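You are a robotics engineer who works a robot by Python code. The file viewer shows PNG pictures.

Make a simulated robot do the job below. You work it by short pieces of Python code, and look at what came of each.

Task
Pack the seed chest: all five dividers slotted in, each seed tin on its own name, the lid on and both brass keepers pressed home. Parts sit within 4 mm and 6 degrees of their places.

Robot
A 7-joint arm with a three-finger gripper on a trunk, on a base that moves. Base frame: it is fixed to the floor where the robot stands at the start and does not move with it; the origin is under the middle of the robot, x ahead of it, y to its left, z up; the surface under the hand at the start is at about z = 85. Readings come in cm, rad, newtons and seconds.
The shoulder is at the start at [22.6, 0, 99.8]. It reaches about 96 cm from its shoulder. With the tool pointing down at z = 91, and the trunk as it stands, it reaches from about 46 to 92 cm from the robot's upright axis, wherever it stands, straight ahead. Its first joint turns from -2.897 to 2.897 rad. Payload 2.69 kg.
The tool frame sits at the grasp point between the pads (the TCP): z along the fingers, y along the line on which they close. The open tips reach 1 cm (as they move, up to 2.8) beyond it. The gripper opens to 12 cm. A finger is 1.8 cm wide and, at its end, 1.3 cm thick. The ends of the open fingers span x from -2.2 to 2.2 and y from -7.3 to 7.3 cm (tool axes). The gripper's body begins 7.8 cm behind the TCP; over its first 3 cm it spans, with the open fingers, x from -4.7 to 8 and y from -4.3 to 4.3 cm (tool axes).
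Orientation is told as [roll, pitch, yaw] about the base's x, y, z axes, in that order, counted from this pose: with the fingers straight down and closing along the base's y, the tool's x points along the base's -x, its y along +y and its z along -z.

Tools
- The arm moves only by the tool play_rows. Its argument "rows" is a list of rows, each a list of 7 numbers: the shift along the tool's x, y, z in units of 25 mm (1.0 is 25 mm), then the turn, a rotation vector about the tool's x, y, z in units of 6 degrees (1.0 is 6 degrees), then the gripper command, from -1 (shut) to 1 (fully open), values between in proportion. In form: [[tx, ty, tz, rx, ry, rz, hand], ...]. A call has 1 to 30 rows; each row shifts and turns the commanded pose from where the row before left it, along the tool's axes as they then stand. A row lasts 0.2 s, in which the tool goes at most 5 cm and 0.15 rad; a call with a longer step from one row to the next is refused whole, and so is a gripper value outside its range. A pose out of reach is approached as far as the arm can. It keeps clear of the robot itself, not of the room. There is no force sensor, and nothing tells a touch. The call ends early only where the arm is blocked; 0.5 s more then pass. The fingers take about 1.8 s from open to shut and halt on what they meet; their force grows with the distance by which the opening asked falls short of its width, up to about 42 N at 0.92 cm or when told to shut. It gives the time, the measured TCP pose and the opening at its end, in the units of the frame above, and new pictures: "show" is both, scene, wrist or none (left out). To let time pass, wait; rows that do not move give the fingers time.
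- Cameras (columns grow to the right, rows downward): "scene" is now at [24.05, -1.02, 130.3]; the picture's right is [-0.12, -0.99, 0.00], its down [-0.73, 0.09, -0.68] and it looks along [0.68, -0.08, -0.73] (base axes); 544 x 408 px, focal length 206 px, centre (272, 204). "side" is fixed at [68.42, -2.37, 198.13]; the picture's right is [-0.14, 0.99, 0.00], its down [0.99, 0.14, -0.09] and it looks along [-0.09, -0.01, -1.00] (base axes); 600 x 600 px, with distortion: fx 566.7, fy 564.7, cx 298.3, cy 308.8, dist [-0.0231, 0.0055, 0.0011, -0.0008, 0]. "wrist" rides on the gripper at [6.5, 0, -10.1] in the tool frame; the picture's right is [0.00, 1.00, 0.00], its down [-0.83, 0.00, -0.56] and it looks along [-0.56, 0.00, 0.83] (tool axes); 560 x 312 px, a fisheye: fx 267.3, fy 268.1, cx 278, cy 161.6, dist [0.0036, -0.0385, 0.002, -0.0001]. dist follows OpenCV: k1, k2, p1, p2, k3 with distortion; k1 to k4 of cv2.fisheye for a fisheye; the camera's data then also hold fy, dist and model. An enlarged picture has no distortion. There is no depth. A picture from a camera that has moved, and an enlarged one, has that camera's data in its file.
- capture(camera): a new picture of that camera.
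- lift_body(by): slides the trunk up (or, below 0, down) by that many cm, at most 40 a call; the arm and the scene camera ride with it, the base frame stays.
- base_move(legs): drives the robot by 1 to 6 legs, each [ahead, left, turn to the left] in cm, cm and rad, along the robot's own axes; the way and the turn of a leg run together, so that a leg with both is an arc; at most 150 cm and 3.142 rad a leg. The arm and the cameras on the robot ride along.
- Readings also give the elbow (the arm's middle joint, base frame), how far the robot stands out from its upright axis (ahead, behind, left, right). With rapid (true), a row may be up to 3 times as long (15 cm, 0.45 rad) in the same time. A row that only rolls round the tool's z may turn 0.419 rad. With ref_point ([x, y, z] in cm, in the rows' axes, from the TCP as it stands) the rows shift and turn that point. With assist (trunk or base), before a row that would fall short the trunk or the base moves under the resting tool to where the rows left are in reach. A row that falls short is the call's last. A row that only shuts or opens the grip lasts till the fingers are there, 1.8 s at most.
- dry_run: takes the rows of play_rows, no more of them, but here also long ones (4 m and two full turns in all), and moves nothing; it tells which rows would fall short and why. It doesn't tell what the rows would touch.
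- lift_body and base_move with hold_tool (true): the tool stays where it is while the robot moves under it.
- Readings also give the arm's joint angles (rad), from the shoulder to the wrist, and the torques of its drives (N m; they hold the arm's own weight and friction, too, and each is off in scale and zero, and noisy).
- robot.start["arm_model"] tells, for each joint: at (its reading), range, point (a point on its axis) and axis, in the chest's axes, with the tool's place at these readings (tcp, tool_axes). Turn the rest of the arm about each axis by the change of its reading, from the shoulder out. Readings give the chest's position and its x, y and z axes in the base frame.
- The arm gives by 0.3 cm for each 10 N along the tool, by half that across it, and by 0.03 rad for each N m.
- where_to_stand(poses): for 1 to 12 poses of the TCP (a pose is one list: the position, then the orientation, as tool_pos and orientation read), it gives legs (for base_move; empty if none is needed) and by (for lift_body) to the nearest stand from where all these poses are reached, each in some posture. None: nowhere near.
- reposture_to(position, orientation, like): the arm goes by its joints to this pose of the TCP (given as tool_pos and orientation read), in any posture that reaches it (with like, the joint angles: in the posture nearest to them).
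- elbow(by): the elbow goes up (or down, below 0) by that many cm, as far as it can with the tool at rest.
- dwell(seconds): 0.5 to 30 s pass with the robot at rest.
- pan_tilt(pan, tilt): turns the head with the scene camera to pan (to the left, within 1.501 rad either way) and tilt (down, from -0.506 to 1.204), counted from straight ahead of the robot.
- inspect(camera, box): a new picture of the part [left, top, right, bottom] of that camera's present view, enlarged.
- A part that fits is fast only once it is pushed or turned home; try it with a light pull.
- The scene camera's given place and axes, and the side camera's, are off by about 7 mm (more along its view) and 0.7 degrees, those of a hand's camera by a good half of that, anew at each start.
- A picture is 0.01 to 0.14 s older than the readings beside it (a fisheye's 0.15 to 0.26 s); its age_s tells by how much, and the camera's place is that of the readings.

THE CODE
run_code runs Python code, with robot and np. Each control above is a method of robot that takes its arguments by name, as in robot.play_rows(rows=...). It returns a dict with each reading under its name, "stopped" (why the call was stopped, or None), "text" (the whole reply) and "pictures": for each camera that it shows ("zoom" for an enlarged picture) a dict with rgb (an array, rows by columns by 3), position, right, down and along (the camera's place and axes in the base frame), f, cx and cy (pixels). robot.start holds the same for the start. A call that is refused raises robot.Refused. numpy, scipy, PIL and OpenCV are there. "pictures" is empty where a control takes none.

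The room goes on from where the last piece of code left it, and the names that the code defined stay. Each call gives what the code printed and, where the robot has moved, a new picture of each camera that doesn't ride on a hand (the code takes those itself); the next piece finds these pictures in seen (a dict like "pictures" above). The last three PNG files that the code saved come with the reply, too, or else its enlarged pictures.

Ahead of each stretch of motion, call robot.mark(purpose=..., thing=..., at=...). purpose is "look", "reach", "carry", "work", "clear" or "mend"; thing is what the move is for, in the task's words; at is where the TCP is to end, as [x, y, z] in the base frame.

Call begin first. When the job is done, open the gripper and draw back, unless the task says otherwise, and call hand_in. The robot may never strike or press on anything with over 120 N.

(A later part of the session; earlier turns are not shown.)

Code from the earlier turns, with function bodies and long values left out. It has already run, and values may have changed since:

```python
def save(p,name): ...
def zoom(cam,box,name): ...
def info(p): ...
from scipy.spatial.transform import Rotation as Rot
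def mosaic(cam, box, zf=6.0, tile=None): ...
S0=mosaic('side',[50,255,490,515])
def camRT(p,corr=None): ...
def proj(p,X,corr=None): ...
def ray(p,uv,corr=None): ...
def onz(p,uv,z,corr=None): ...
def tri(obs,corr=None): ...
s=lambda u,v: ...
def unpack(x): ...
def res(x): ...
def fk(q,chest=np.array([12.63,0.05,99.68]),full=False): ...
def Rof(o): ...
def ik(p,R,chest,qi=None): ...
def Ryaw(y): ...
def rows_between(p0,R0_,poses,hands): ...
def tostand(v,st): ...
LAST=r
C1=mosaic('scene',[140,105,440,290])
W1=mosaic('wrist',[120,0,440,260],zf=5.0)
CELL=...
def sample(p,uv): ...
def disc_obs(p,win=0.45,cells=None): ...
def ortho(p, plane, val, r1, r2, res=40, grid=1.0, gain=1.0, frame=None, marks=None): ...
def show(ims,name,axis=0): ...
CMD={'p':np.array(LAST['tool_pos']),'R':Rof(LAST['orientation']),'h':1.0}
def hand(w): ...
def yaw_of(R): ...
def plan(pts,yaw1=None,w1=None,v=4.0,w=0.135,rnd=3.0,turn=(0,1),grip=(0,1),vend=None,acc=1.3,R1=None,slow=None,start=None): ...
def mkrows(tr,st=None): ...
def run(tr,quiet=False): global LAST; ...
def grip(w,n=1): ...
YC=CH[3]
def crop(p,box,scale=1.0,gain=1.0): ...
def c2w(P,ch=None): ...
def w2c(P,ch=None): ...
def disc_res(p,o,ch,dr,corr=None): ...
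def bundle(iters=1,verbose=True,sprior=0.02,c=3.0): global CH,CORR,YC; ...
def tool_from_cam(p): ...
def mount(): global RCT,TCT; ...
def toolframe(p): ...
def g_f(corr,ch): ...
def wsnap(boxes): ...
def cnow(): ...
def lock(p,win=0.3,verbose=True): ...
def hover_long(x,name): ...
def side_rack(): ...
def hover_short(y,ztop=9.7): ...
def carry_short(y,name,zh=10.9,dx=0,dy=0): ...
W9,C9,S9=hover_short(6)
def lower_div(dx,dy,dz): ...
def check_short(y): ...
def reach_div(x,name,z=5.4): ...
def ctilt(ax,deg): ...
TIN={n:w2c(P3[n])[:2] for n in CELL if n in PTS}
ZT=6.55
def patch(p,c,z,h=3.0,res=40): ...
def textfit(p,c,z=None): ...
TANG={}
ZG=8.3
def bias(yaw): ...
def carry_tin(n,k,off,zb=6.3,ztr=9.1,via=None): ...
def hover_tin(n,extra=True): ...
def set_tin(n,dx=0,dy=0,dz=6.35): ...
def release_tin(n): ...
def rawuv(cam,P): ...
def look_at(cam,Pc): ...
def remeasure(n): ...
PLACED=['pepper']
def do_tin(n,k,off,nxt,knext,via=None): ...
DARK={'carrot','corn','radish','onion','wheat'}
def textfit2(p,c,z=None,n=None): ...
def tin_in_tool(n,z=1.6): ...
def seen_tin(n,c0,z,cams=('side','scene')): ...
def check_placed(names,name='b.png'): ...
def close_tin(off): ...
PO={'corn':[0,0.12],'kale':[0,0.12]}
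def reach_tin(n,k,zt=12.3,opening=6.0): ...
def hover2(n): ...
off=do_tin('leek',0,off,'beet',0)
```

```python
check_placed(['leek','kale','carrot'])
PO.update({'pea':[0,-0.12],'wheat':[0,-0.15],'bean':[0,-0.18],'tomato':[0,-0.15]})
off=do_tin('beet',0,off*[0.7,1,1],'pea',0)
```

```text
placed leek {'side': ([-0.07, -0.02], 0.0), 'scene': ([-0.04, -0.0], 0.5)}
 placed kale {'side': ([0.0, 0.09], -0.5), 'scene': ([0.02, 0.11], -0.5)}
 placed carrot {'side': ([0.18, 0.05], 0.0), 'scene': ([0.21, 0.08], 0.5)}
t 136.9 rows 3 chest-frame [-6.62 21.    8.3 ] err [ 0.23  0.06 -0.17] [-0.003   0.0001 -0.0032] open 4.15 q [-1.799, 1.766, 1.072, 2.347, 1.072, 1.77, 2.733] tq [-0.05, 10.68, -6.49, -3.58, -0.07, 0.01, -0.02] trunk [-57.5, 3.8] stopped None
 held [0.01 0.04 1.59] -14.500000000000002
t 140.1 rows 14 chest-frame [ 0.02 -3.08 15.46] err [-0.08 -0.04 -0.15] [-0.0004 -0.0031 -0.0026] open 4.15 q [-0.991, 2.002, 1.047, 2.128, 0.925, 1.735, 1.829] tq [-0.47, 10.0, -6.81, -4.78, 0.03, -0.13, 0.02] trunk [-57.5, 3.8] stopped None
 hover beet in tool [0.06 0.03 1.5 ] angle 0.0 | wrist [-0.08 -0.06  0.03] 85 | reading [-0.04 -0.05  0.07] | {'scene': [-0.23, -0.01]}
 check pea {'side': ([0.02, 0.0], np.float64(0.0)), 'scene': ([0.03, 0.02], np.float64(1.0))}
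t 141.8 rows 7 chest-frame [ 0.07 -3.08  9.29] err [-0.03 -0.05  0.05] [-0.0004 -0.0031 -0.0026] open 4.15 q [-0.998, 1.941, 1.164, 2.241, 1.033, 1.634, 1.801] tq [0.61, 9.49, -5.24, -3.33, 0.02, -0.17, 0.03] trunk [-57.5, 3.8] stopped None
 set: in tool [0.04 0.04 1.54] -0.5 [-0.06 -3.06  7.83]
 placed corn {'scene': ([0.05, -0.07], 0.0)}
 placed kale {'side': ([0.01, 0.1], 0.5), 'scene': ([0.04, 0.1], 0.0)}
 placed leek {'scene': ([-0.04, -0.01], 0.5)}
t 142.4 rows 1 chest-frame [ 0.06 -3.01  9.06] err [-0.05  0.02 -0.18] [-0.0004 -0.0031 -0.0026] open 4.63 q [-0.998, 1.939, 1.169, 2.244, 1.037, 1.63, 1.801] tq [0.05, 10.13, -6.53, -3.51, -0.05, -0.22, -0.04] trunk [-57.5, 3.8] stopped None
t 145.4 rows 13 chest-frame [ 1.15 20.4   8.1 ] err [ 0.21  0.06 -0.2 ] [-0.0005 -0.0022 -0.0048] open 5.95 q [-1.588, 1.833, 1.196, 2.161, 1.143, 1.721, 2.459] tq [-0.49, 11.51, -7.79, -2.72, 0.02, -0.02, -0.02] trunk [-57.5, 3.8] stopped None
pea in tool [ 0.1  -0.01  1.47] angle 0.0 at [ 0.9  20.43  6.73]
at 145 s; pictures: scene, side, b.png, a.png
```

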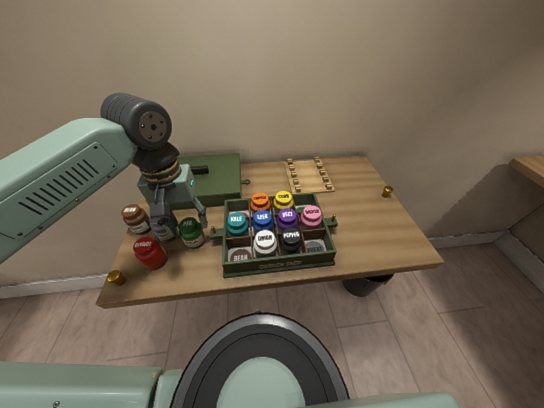

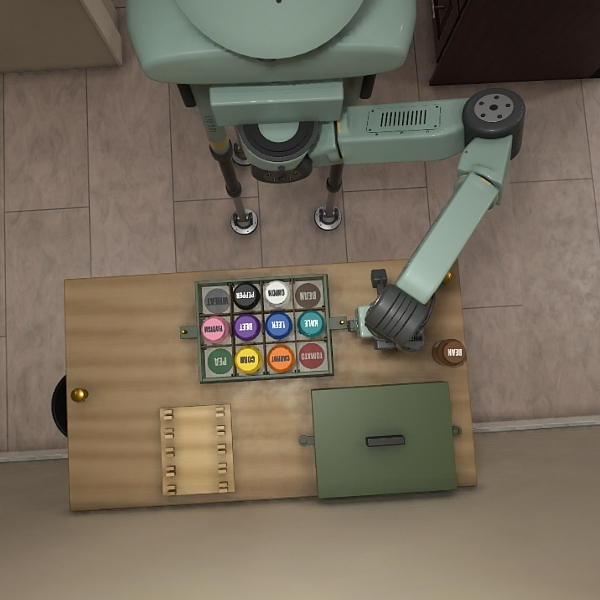

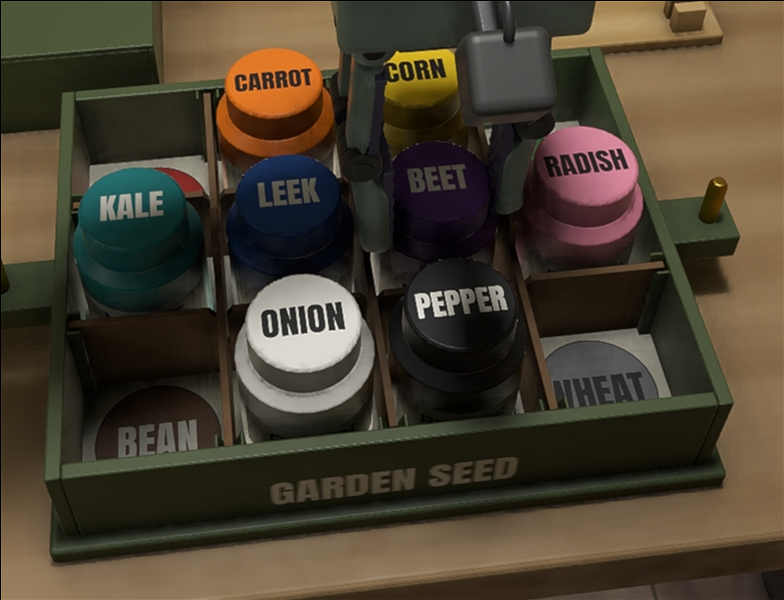

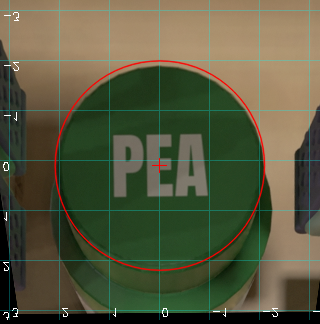

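```python
_lock=lock
def lock(p,win=0.3,verbose=True):
    p['cells']=[n for n in CELL if n not in PLACED]; return _lock(p,win,verbose)
_tit2=tin_in_tool
def tin_in_tool(n,z=1.6):
    off,a,im,c=_tit2(n,z)
    if n not in DARK and abs(off[2]-1.55)<0.3:
        z2=0.5*(off[2]+1.62); off=TCT+(off-TCT)*(z2-TCT[2])/(off[2]-TCT[2])
    return off,a,im,c
check_placed(['beet','leek','radish'])
off=do_tin('pea',0,np.array([0.03,0,1.6]),'wheat',0)
```

```text
placed beet {'side': ([-0.07, 0.02], 0.0), 'scene': ([-0.04, 0.02], 0.5)}
 placed leek {'side': ([-0.07, -0.02], 0.0), 'scene': ([-0.04, -0.01], 0.5)}
 placed radish {'side': ([0.0, -0.01], 1.0), 'scene': ([0.03, -0.0], 0.5)}
t 146.8 rows 1 chest-frame [ 0.91 20.36  8.4 ] err [-0.02 -0.03  0.1 ] [ 0.0019 -0.0037 -0.0008] open 4.17 q [-1.588, 1.834, 1.192, 2.159, 1.14, 1.723, 2.454] tq [0.07, 11.49, -6.02, -2.3, -0.12, -0.1, -0.1] trunk [-57.5, 3.8] stopped None
 held [0.07 0.03 1.57] 1.5000000000000002
t 150.3 rows 15 chest-frame [ 6.2  -8.98 15.4 ] err [ 0.03  0.09 -0.21] [ 0.0014  0.0033 -0.0026] open 4.17 q [-0.737, 2.018, 1.199, 1.902, 1.019, 1.744, 1.838] tq [-0.34, 12.2, -8.43, -3.95, 0.0, 0.08, 0.0] trunk [-57.5, 3.8] stopped None
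few 12
 hover pea in tool [0.06 0.03 1.58] angle -1.0 | wrist [-0.07 -0.01  0.06] 0 | reading [0.13 0.06 0.01] | {'scene': [-0.13, 0.11]}
 check wheat {'side': ([-0.01, 0.0], np.float64(-1.5000000000000002)), 'scene': ([-1.2, 1.73], np.float64(-55.5))}
t 151.8 rows 7 chest-frame [ 6.21 -9.11  9.39] err [0.1  0.   0.06] [ 0.0014  0.0033 -0.0036] open 4.17 q [-0.74, 1.946, 1.29, 2.005, 1.112, 1.655, 1.803] tq [-0.27, 11.32, -6.68, -2.57, 0.17, -0.46, -0.07] trunk [-57.5, 3.8] stopped None
 set: in tool [0.07 0.03 1.58] -1.0 [ 6.15 -9.14  7.85]
 placed kale {'scene': ([0.01, 0.1], -0.5)}
 placed leek {'scene': ([-0.05, -0.0], 0.5)}
 placed beet {'scene': ([-0.05, 0.02], 0.0)}
t 152.7 rows 1 chest-frame [ 6.18 -9.04  9.05] err [ 0.06  0.06 -0.28] [ 0.0018  0.0014 -0.0036] open 4.66 q [-0.742, 1.943, 1.292, 2.009, 1.117, 1.649, 1.801] tq [0.18, 12.35, -8.02, -3.35, -0.13, 0.02, -0.02] trunk [-57.5, 3.8] stopped None
t 156.3 rows 16 chest-frame [ 4.05 27.79  8.17] err [ 0.07  0.03 -0.13] [-0.001  -0.0002  0.0046] open 6.05 q [-1.597, 1.803, 1.255, 1.967, 1.227, 1.761, 2.717] tq [0.42, 13.12, -8.11, -2.15, 0.05, -0.13, -0.06] trunk [-57.5, 3.8] stopped None
wheat in tool [0.03 0.02 1.65] angle -1.5000000000000002 at [ 3.78 27.66  6.52]
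at 156 s; pictures: scene, side, b.png, a.png
```

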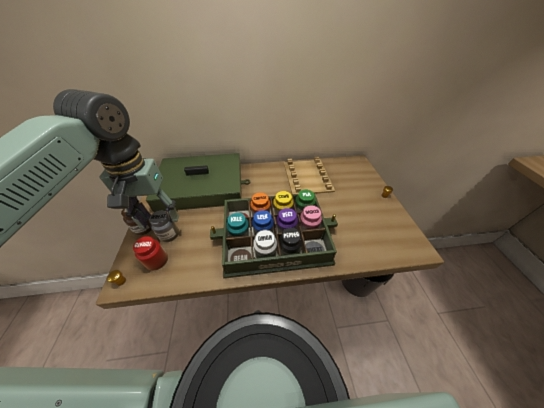

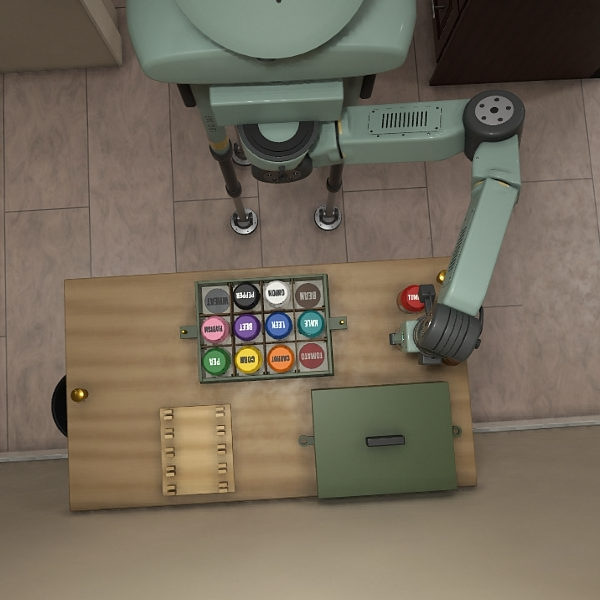

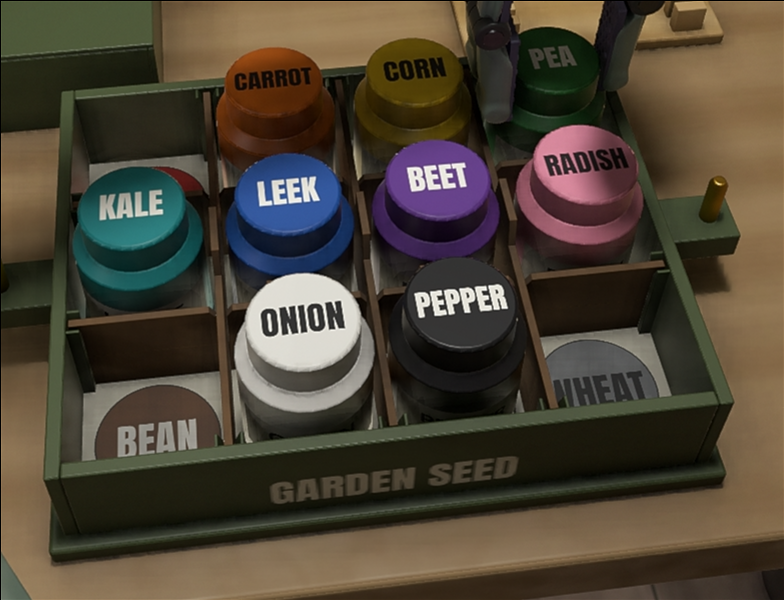

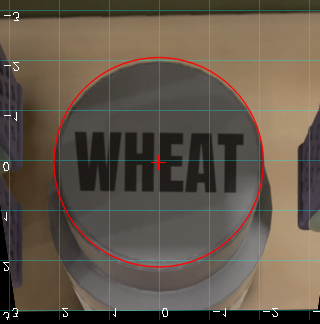

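```python
check_placed(['pea'])
TANG['tomato']=-180.5
off=do_tin('wheat',0,off,'tomato',2)
```

```text
placed pea {'side': ([0.0, -0.05], -1.0), 'scene': ([0.03, -0.04], 0.5)}
t 157.7 rows 1 chest-frame [ 3.88 27.68  8.4 ] err [-0.07 -0.11  0.1 ] [-0.0016 -0.0023 -0.0074] open 4.14 q [-1.597, 1.805, 1.251, 1.963, 1.225, 1.765, 2.728] tq [-0.52, 12.54, -6.71, -2.16, 0.41, 0.11, 0.0] trunk [-57.5, 3.8] stopped None
 held [0.02 0.04 1.61] -2.0
t 161.6 rows 17 chest-frame [-5.93 -9.07 15.37] err [-0.03 -0.02 -0.24] [-0.002   0.0047 -0.0026] open 4.14 q [-0.803, 1.984, 0.977, 2.218, 0.874, 1.733, 1.532] tq [-0.21, 9.38, -6.29, -5.15, -0.07, -0.08, 0.03] trunk [-57.5, 3.8] stopped None
 hover wheat in tool [0.   0.04 1.64] angle 0.0 | wrist [-0.03  0.   -0.03] 20 | reading [ 0.06 -0.03 -0.02] | {}
 check tomato {'scene': ([-0.2, 0.24], np.float64(-50.5))}
t 163.4 rows 7 chest-frame [-5.91 -9.02  9.38] err [ 0.02  0.04 -0.  ] [-0.0016  0.0027 -0.0026] open 4.14 q [-0.803, 1.918, 1.1, 2.334, 0.995, 1.642, 1.503] tq [-0.05, 10.21, -5.91, -3.65, 0.0, 0.01, -0.06] trunk [-57.5, 3.8] stopped None
 set: in tool [0.01 0.04 1.64] 0.5 [-5.93 -8.95  7.82]
 placed leek {'side': ([-0.07, -0.02], 0.0), 'scene': ([-0.04, -0.01], 0.5)}
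 placed beet {'side': ([-0.07, 0.02], 0.0), 'scene': ([-0.05, 0.02], 0.0)}
 placed pea {'side': ([0.0, -0.06], -1.0)}
 check tomato {}
Traceback (most recent call last):
  File "code57", line 4, in <module>
    off=do_tin('wheat',0,off,'tomato',2)
  File "code49", line 20, in do_tin
    assert ok,'next tin not seen where it was'
           ^^
AssertionError: next tin not seen where it was
at 163 s; pictures: scene, side, b.png
```

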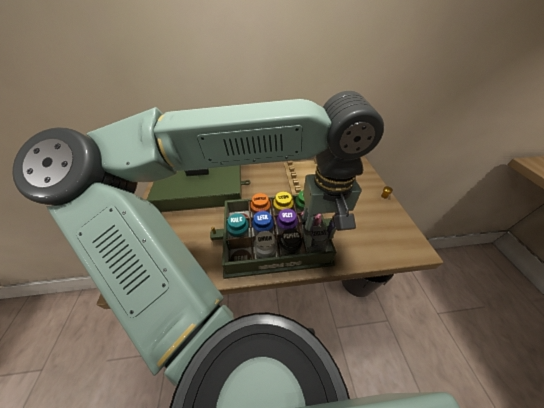

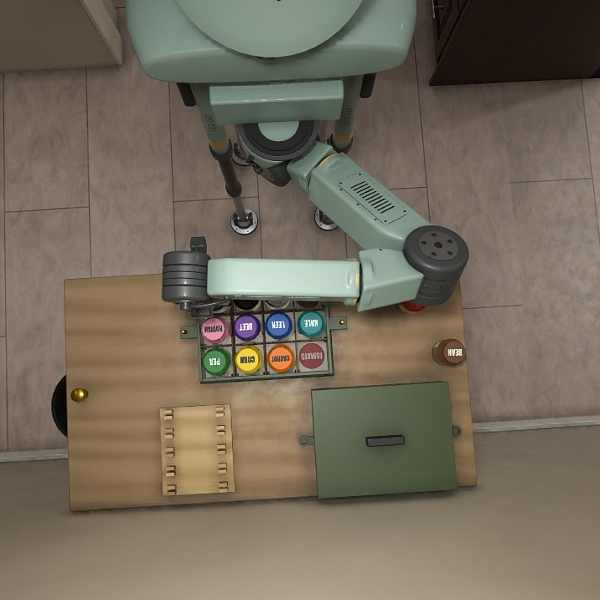

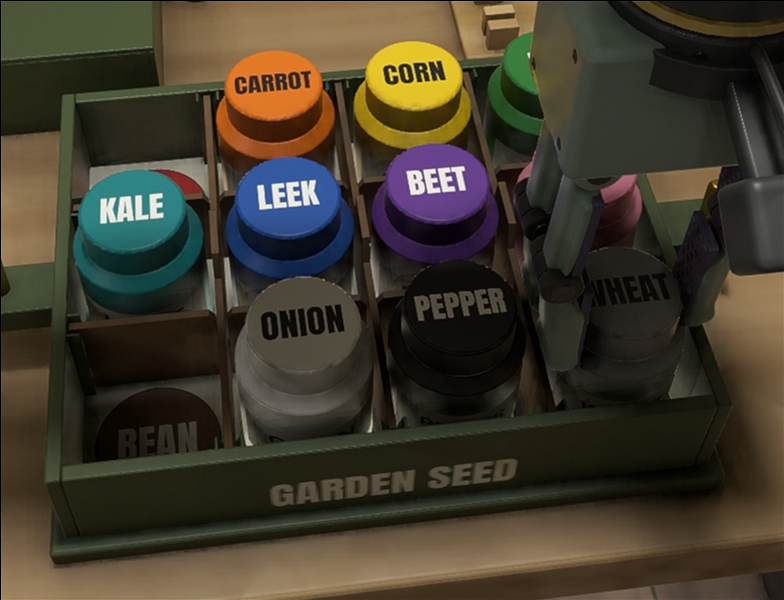

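```python
c=TIN['tomato']; p=look_at('side',[*c,ZT])
show([ortho(q,'z',ZT,(c[1]-4,c[1]+4),(c[0]-4,c[0]+4),res=45,gain=1.3,marks=[(c[1],c[0],2.08)]) for q in (S0,p)],'a.png',axis=1)
```

```text
at 163 s; pictures: a.png
```

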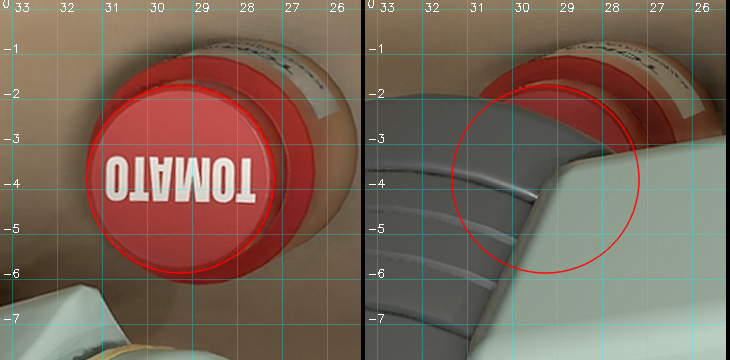

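```python
release_tin('wheat')
off,im=reach_tin('tomato',2); show(im,'a.png'); check_placed(['wheat','pepper','onion'])
print(remeasure('bean'))
```

```text
t 164.3 rows 1 chest-frame [-5.84 -9.01  9.16] err [ 0.08  0.06 -0.22] [ 0.0004  0.0031 -0.0016] open 4.66 q [-0.803, 1.918, 1.103, 2.337, 0.998, 1.639, 1.499] tq [-0.04, 9.75, -6.54, -4.41, -0.08, -0.02, 0.0] trunk [-57.5, 3.8] stopped None
t 168.2 rows 17 chest-frame [-3.58 29.07  8.16] err [ 0.1   0.02 -0.14] [ 0.0014 -0.0018  0.0021] open 6.0 q [-1.819, 1.77, 1.173, 2.135, 1.183, 1.785, 2.745] tq [0.01, 12.66, -7.75, -2.5, 0.02, -0.02, -0.05] trunk [-57.5, 3.8] stopped None
tomato in tool [ 0.04 -0.08  1.46] angle -1.0 at [-3.84 29.06  6.82]
 placed wheat {'side': ([-0.12, 0.03], 0.0), 'scene': ([-0.11, 0.04], -0.5)}
 placed pepper {'side': ([0.03, 0.19], -0.5), 'scene': ([0.05, 0.2], 0.0)}
 placed onion {'side': ([-0.04, -0.02], 0.5), 'scene': ([-0.03, -0.0], 0.0)}
 check bean {'side': ([-0.0, -0.0], np.float64(-3.5))}
True
at 168 s; pictures: scene, side, a.png, b.png
```

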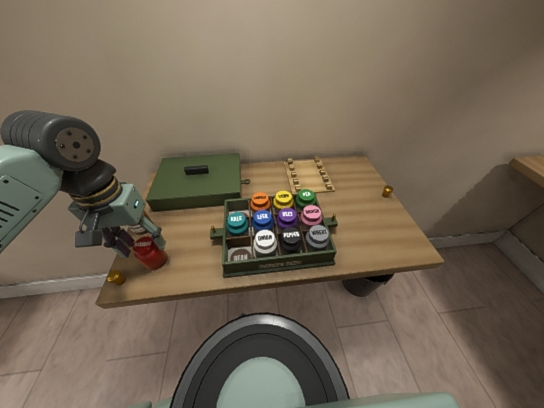

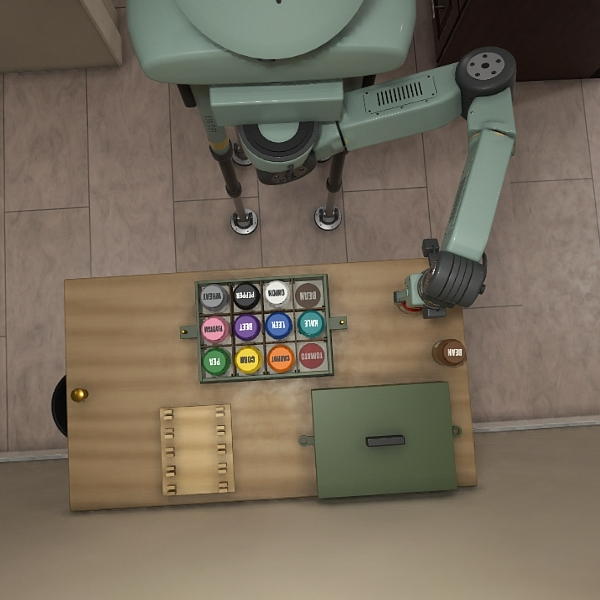

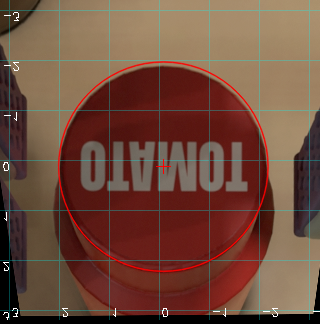

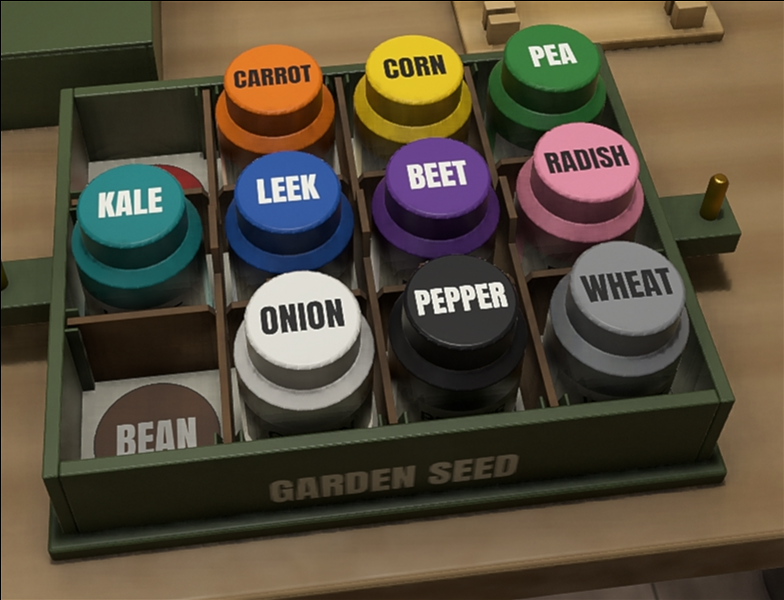

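```python
def carry_tin(n,k,off,zb=6.3,ztr=9.1,via=None):
    yaw=YC+np.radians(90*k); i,j=CELL[n]
    o=Rot.from_euler('z',-YC).apply(Ryaw(yaw)@np.array([off[0],0,0]))[:2]
    g=np.array([6.0*i,6.0*j])-bias(yaw)-o; z0=ZG+1.0
    robot.mark(purpose='carry',thing=n+' tin',at=c2w([*g,z0]).round(1).tolist())
    s0=cnow()
    tr=plan([c2w([s0[0],s0[1],z0+ztr] if via is None else via),c2w([*g,z0+ztr]),c2w([*g,z0+zb])],rnd=[3.0,2.3],slow=[(0,1.0,1.2)],yaw1=yaw,turn=(2,-1.5),R1=Ryaw(yaw),w=0.143)
    d=robot.dry_run(rows=mkrows(tr)[:30])['text']; print(len(tr))
    if 'every row' not in d: print(d); raise RuntimeError('reach')
    run(tr)
_rem=remeasure
def remeasure(n): return _rem(n) or n in SEEN_OK
SEEN_OK={'bean'}
off=do_tin('tomato',2,np.array([-0.03,-0.08,1.6]),'bean',1)
```

```text
t 169.5 rows 1 chest-frame [-3.7  29.07  8.31] err [-0.02 -0.01  0.01] [ 0.0027 -0.0035  0.0001] open 4.13 q [-1.819, 1.772, 1.169, 2.135, 1.182, 1.787, 2.745] tq [-0.15, 11.34, -5.6, -1.61, 0.04, -0.09, -0.04] trunk [-57.5, 3.8] stopped None
 held [0.07 0.03 1.57] -1.0
26
t 175.1 rows 26 chest-frame [ 6.02  9.11 15.31] err [ 0.09  0.07 -0.3 ] [0.0018 0.0014 0.    ] open 4.13 q [-1.248, 2.007, 1.147, 1.984, 0.993, 1.745, -0.89] tq [-0.37, 11.3, -8.01, -4.19, -0.07, -0.15, 0.03] trunk [-57.5, 3.8] stopped None
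 hover tomato in tool [0.05 0.04 1.6 ] angle -0.5 | wrist [0.08 0.05 0.05] 32 | reading [ 0.07  0.07 -0.08] | {'side': [-0.52, 0.82], 'scene': [-0.1, 0.08]}
 check bean {'side': ([-0.0, -0.0], np.float64(-3.0000000000000004)), 'scene': ([0.02, 0.02], np.float64(-3.0000000000000004))}
t 176.7 rows 7 chest-frame [5.92 9.06 9.34] err [ 0.05  0.04 -0.  ] [0.0018 0.0014 0.    ] open 4.13 q [-1.255, 1.944, 1.248, 2.087, 1.089, 1.651, -0.916] tq [1.11, 10.59, -6.18, -2.09, -0.21, -0.53, -0.07] trunk [-57.5, 3.8] stopped None
 set: in tool [0.07 0.03 1.58] 0.0 [6.12 9.11 7.71]
 placed beet {'side': ([-0.07, 0.02], 0.0), 'scene': ([-0.04, 0.03], -0.5)}
 placed pea {'side': ([0.0, -0.05], -1.0), 'scene': ([0.05, -0.05], 0.0)}
 placed wheat {'side': ([-0.12, 0.03], 0.0), 'scene': ([-0.1, 0.02], 0.5)}
t 177.3 rows 1 chest-frame [5.99 9.11 9.08] err [ 0.11  0.11 -0.26] [ 0.0031 -0.0004  0.    ] open 4.67 q [-1.255, 1.943, 1.251, 2.091, 1.093, 1.646, -0.92] tq [-0.04, 11.42, -7.9, -3.79, -0.09, -0.1, 0.01] trunk [-57.5, 3.8] stopped None
t 181.4 rows 18 chest-frame [ 7.17 35.36  8.15] err [ 0.09  0.01 -0.15] [-0.001  -0.0001 -0.006 ] open 6.02 q [-1.56, 1.812, 1.333, 1.719, 1.292, 1.763, 1.407] tq [-0.26, 15.94, -9.02, -1.82, -0.13, 0.02, -0.05] trunk [-57.5, 3.8] stopped None
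bean in tool [-0.04  0.32  1.52] angle -3.5 at [ 6.89 35.27  6.67]
at 181 s; pictures: scene, side, b.png, a.png
```

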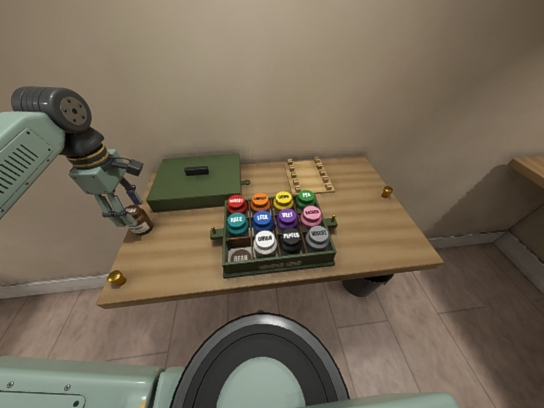

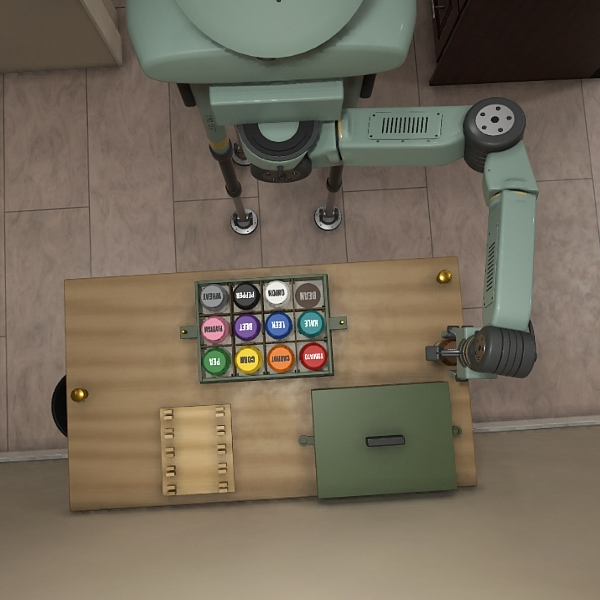

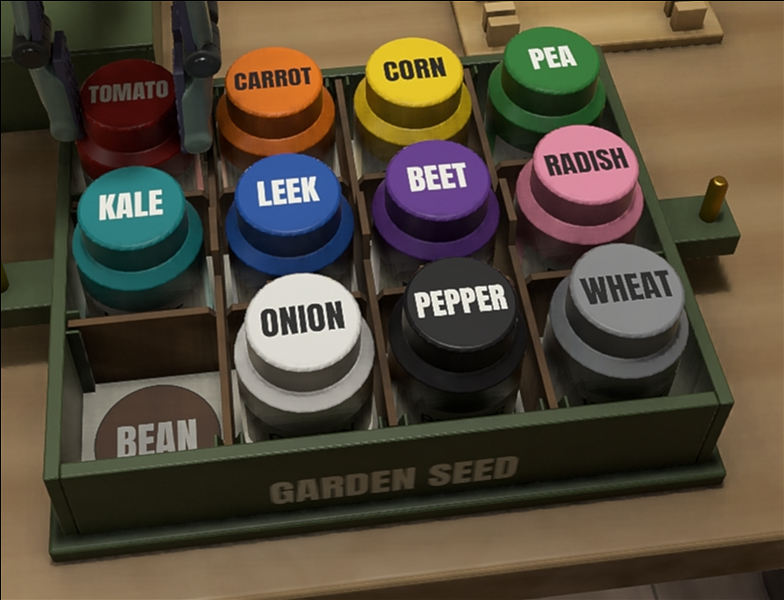

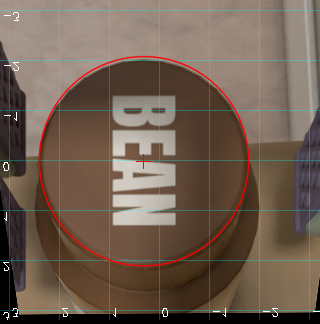

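```python
check_placed(['tomato','carrot','kale'])
SL=mosaic('side',[170,260,480,510]); SL['adj']=S9['adj']
CL=mosaic('scene',[135,140,345,285]); CL['adj']=C9['adj'].copy()
do_tin('bean',1,off*[1,0.9,1],None,0)
show(ortho(SL,'z',4.1,(4,38),(11,34),res=42,gain=1.3),'a.png')
```

```text
placed tomato {'side': ([0.15, 0.17], -0.5), 'scene': ([0.18, 0.19], 0.0)}
 placed carrot {'side': ([0.18, 0.05], 0.5), 'scene': ([0.21, 0.07], 0.0)}
 placed kale {'side': ([0.0, 0.09], 0.5), 'scene': ([0.02, 0.1], -0.5)}
t 183.0 rows 3 chest-frame [ 6.92 35.37  8.42] err [ 0.12 -0.02 -0.  ] [-0.001  -0.0001 -0.006 ] open 4.18 q [-1.569, 1.813, 1.328, 1.723, 1.29, 1.766, 1.408] tq [-0.34, 14.79, -7.85, -1.79, -0.03, 0.08, 0.0] trunk [-57.5, 3.8] stopped None
 held [0.04 0.02 1.65] -4.0
15
t 186.5 rows 15 chest-frame [-5.87  9.01 15.39] err [ 0.06 -0.08 -0.22] [-0.0045  0.0021  0.0006] open 4.18 q [-1.48, 1.93, 0.887, 2.3, 0.833, 1.777, 0.534] tq [-0.21, 9.43, -5.77, -5.34, -0.08, -0.1, 0.02] trunk [-57.5, 3.8] stopped None
few 13
 hover bean in tool [0.05 0.01 1.62] angle 0.0 | wrist [-0.   -0.01  0.08] 0 | reading [ 0.11 -0.06 -0.  ] | {}
t 188.2 rows 7 chest-frame [-5.9   9.21  9.28] err [ 0.04  0.12 -0.08] [-0.0041  0.0002  0.0006] open 4.18 q [-1.487, 1.859, 1.014, 2.421, 0.96, 1.691, 0.51] tq [0.29, 9.94, -4.95, -3.87, -0.08, -0.1, -0.06] trunk [-57.5, 3.8] stopped None
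 set: in tool [0.06 0.02 1.62] 0.0 [-5.89  9.08  7.79]
 placed pea {'side': ([0.0, -0.06], -1.0), 'scene': ([0.03, -0.04], 0.5)}
 placed wheat {'side': ([-0.12, 0.03], 0.0), 'scene': ([-0.11, 0.03], -0.5)}
 placed tomato {'side': ([0.15, 0.17], -0.5), 'scene': ([1.62, 1.12], 32.0)}
at 188 s; pictures: scene, side, b.png, a.png
```

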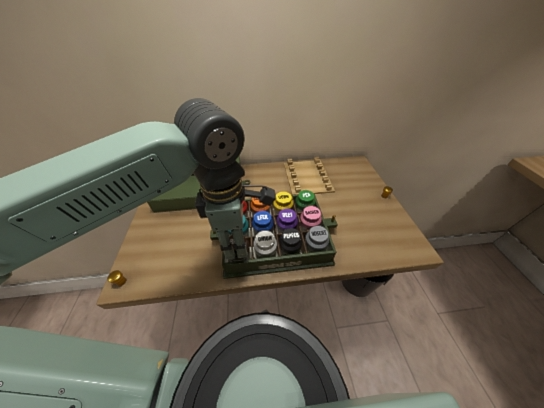

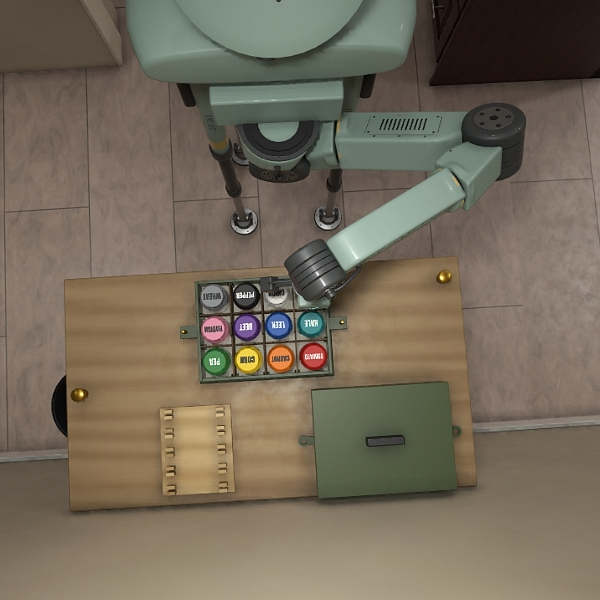

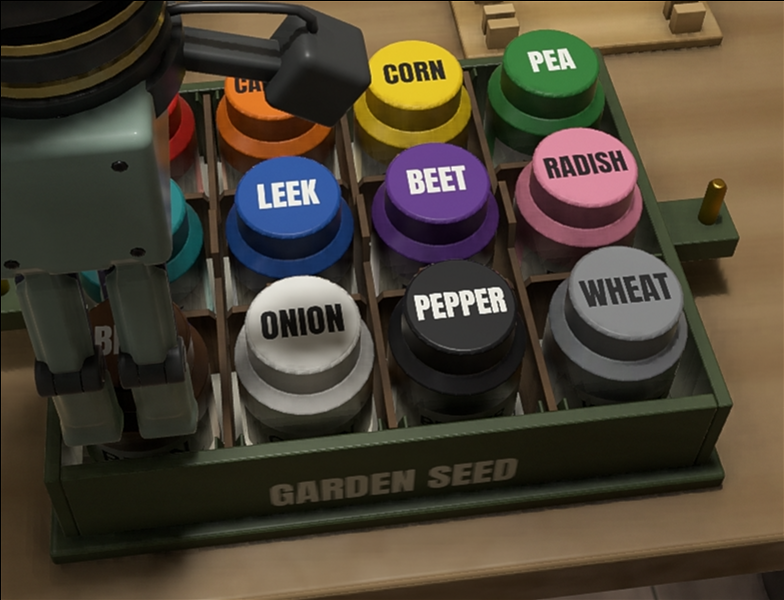

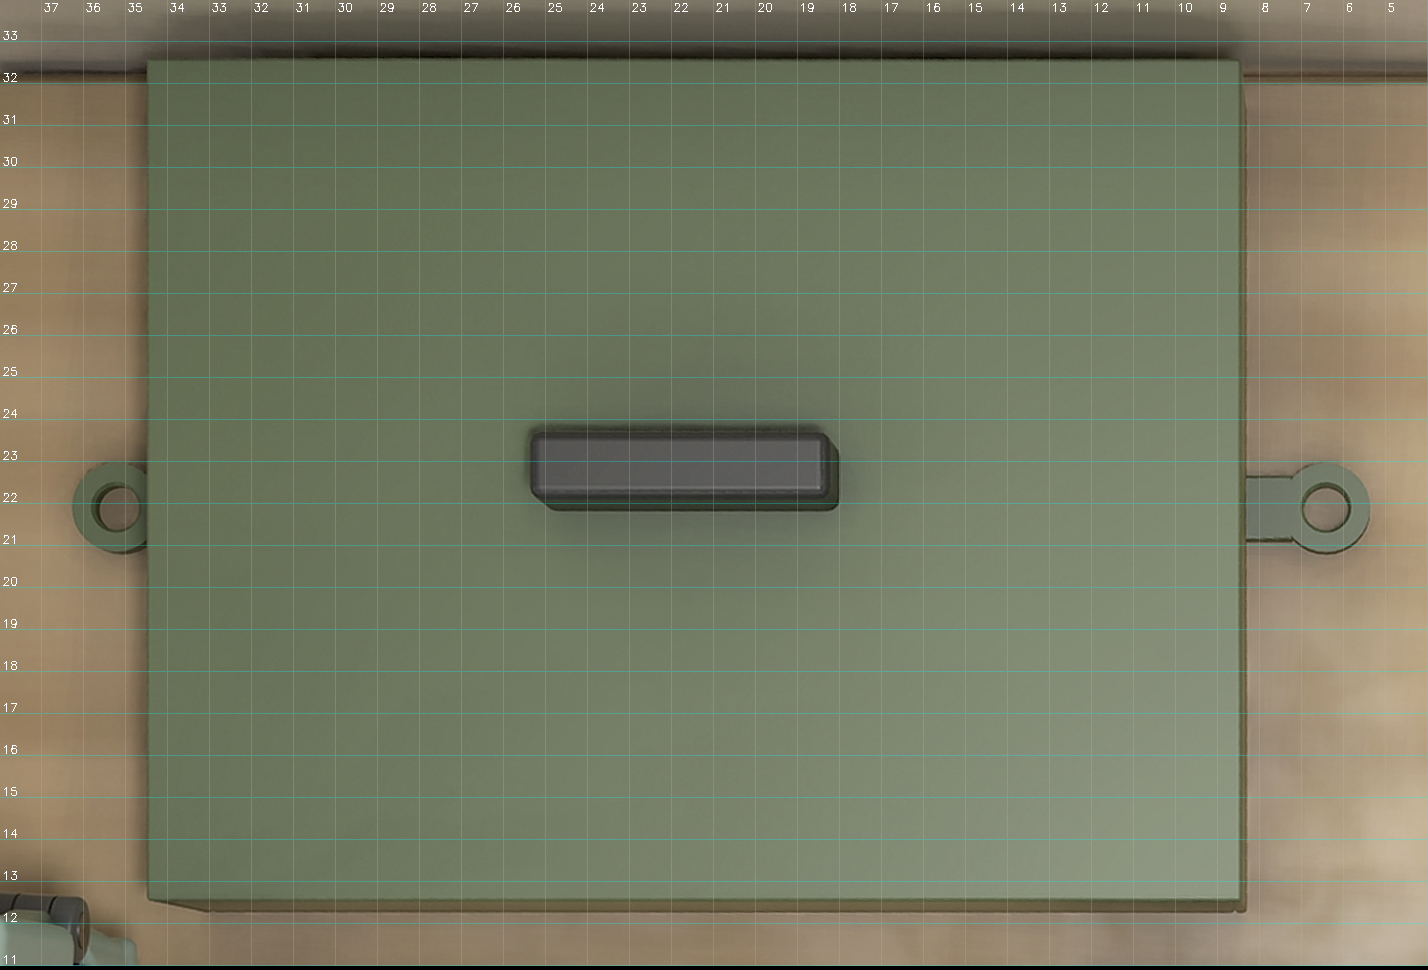

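```python
show([ortho(CL,'x',22.555-0.75,(16,27),(2,9),res=50,gain=1.8,grid=0.5),ortho(S0,'z',3.0,(11,17),(-3,3),res=60,gain=1.4,grid=0.5),ortho(C1,'z',3.0,(11,17),(-3,3),res=60,gain=1.8,grid=0.5),ortho(W1,'z',3.0,(-17,-11),(-3,3),res=60,gain=1.5,grid=0.5)],'b.png',axis=1)
p=look_at('side',[22.5,21.5,6.5]); show([ortho(q,'z',6.5,(16,27),(20,25),res=50,gain=1.5) for q in (SL,p)],'c.png')
release_tin('bean')
g=np.array([22.42,21.42,7.3]); s0=cnow()
robot.mark(purpose='reach',thing='lid handle',at=c2w(g).round(1).tolist())
tr=plan([c2w([s0[0],s0[1],12.7]),c2w([g[0],g[1],12.7]),c2w(g)],rnd=[1.6,3.0],slow=[(-2.0,0,1.2)],yaw1=YC+np.pi/2,w1=3.4,grip=(4,14),R1=Ryaw(YC+np.pi/2))
print(robot.dry_run(rows=mkrows(tr))['text']); run(tr)
W=mosaic('wrist',[190,0,370,250],zf=4.0); W['state']=LAST
print('bycam',w2c(tool_from_cam(W)[1]))
show([ortho(W,'z',0.7,(-3,3),(-6,6),res=60,gain=1.9,grid=0.5,frame=toolframe(W))],'a.png')
check_placed(list(CELL),name='x.png')
```

```text
t 188.7 rows 1 chest-frame [-5.79  9.31  9.07] err [ 0.12  0.24 -0.29] [-0.0026  0.0025  0.0006] open 4.68 q [-1.487, 1.857, 1.019, 2.424, 0.963, 1.688, 0.508] tq [-0.28, 9.28, -6.19, -4.25, -0.11, -0.05, -0.01] trunk [-57.5, 3.8] stopped None
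every row is in reach
t 192.0 rows 15 chest-frame [22.4  21.45  7.74] err [-0.02  0.02  0.44] [ 0.0033 -0.0014 -0.0004] open 3.36 q [-1.03, 1.813, 1.414, 1.417, 1.353, 1.761, 1.138] tq [0.84, 12.7, -4.28, -0.39, -0.18, -0.06, 0.04] trunk [-57.5, 3.8] stopped None
bycam [22.44996327 21.41774814  7.80335452]
 placed tomato {'side': ([0.16, 0.17], 0.0), 'scene': ([0.19, 0.19], 0.0)}
 placed carrot {'side': ([0.18, 0.05], 0.0), 'scene': ([0.22, 0.07], 0.0)}
 placed corn {'side': ([0.02, -0.03], -0.5), 'scene': ([0.05, -0.02], 0.0)}
 placed pea {'side': ([0.0, -0.05], -1.0), 'scene': ([0.03, -0.05], 0.0)}
 placed kale {'side': ([0.0, 0.09], -0.5), 'scene': ([0.02, 0.1], -0.5)}
 placed leek {'side': ([-0.07, -0.02], 0.0), 'scene': ([-0.04, -0.01], 0.5)}
 placed beet {'side': ([-0.07, 0.02], 0.0), 'scene': ([-0.04, 0.02], -0.5)}
 placed radish {'side': ([0.0, -0.01], 1.0), 'scene': ([0.03, -0.01], 0.0)}
 placed bean {'side': ([0.03, 0.12], 0.5), 'scene': ([0.05, 0.13], 0.0)}
 placed onion {'side': ([-0.04, -0.02], 0.5), 'scene': ([-0.02, -0.02], 0.0)}
 placed pepper {'side': ([0.03, 0.19], -0.5), 'scene': ([0.05, 0.2], -0.5)}
 placed wheat {'side': ([-0.12, 0.03], 0.0), 'scene': ([-0.1, 0.03], -0.5)}
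at 192 s; pictures: scene, side, c.png, a.png, x.png
```

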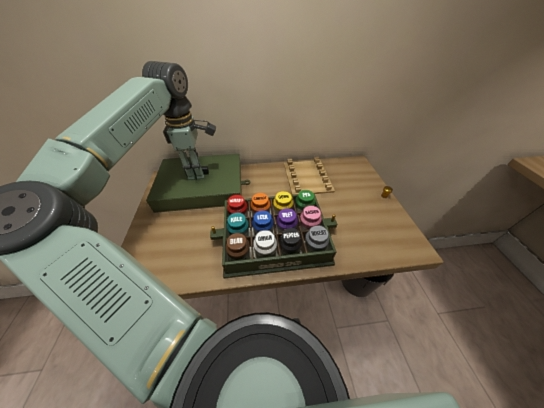

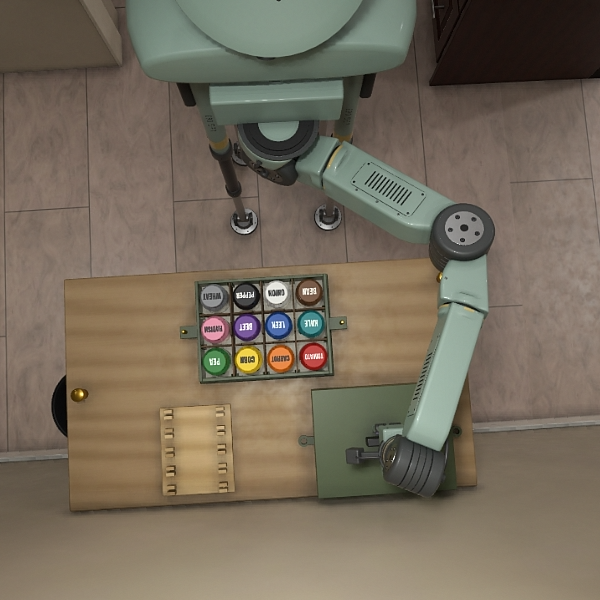

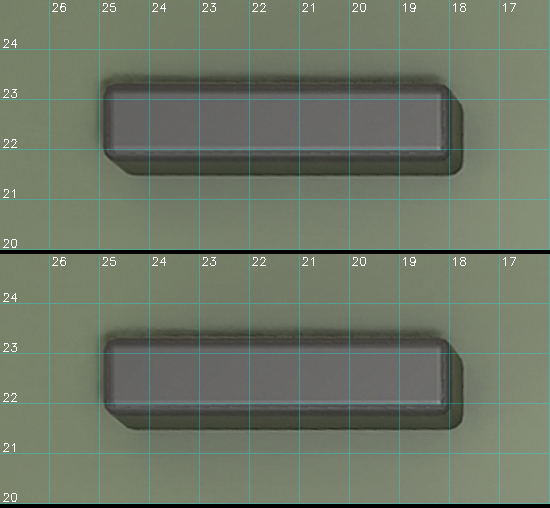

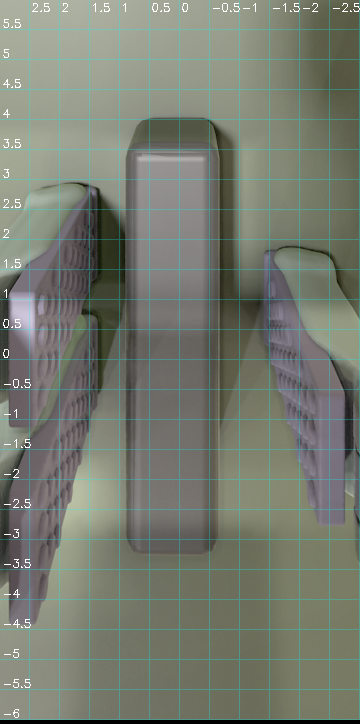

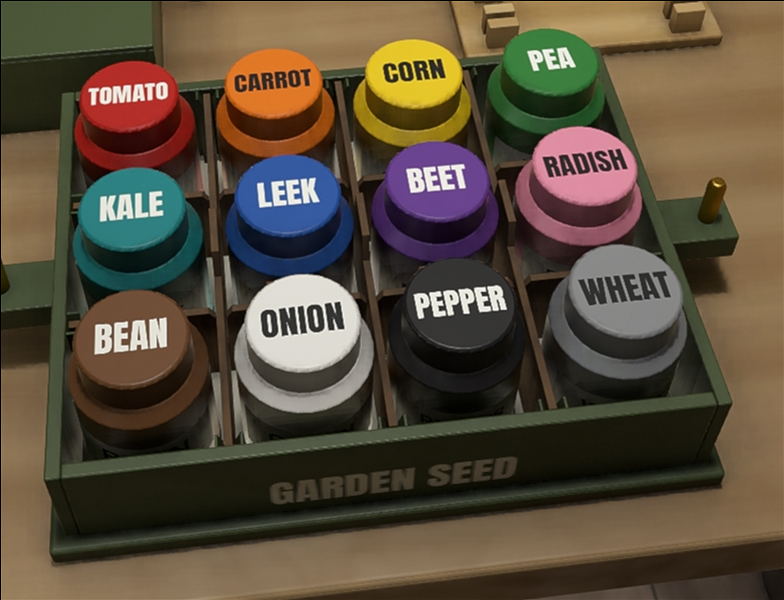

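```python
t=dict(CMD); t['p']=c2w(cnow()+[-0.1,0,0.8]); t['h']=hand(2.8)
t2=dict(t); t2['h']=-1.0
run([t,t2,t2])
W=mosaic('wrist',[215,40,345,230],zf=4.0); W['state']=LAST
show([ortho(W,'z',1.4,(-3,3),(-6,6),res=60,gain=1.9,grid=0.5,frame=toolframe(W))],'c.png')
s0=cnow(); print(s0)
robot.mark(purpose='carry',thing='lid',at=c2w([0,0,s0[2]+4]).round(1).tolist())
tr=plan([c2w(s0+[0,0,10.0]),c2w([-0.03,0.03,s0[2]+10.0]),c2w([-0.03,0.03,s0[2]+7.2])],rnd=[3.0,1.3],slow=[(0,1.0,1.0)],v=3.2,acc=1.0)
print(len(tr),robot.dry_run(rows=mkrows(tr))['text']); run(tr)
def lid_views(zt):
    S=mosaic('side',[165,255,365,400]); S['adj']=S9['adj']
    C=mosaic('scene',[195,150,355,285]); C['adj']=np.zeros(6)
    show(ortho(S,'z',zt,(-17,17),(-11,11),res=45,gain=1.5,marks=[(a,b) for a in(-13,13) for b in(-10,10)]),'a.png'); save(C,'b.png')
    return S,C
SH,CHv=lid_views(11.25)
```

```text
t 193.3 rows 3 chest-frame [22.35 21.4   7.84] err [ 0.04 -0.02 -0.27] [0.0016 0.0024 0.0006] open 1.61 q [-1.033, 1.819, 1.408, 1.421, 1.347, 1.765, 1.136] tq [-0.34, 18.42, -8.9, -0.94, 0.11, -0.18, -0.06] trunk [-57.5, 3.8] stopped None
[22.32 21.42  8.1 ]
19 every row is in reach
t 197.6 rows 19 chest-frame [ 0.01  0.02 15.01] err [ 0.04  0.   -0.29] [0.0016 0.0024 0.0006] open 1.61 q [-1.1, 1.998, 1.038, 2.154, 0.916, 1.73, 0.339] tq [-0.08, 11.01, -8.05, -5.93, -0.15, 0.04, 0.03] trunk [-57.5, 3.8] stopped None
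at 198 s; pictures: scene, side, c.png, a.png, b.png
```

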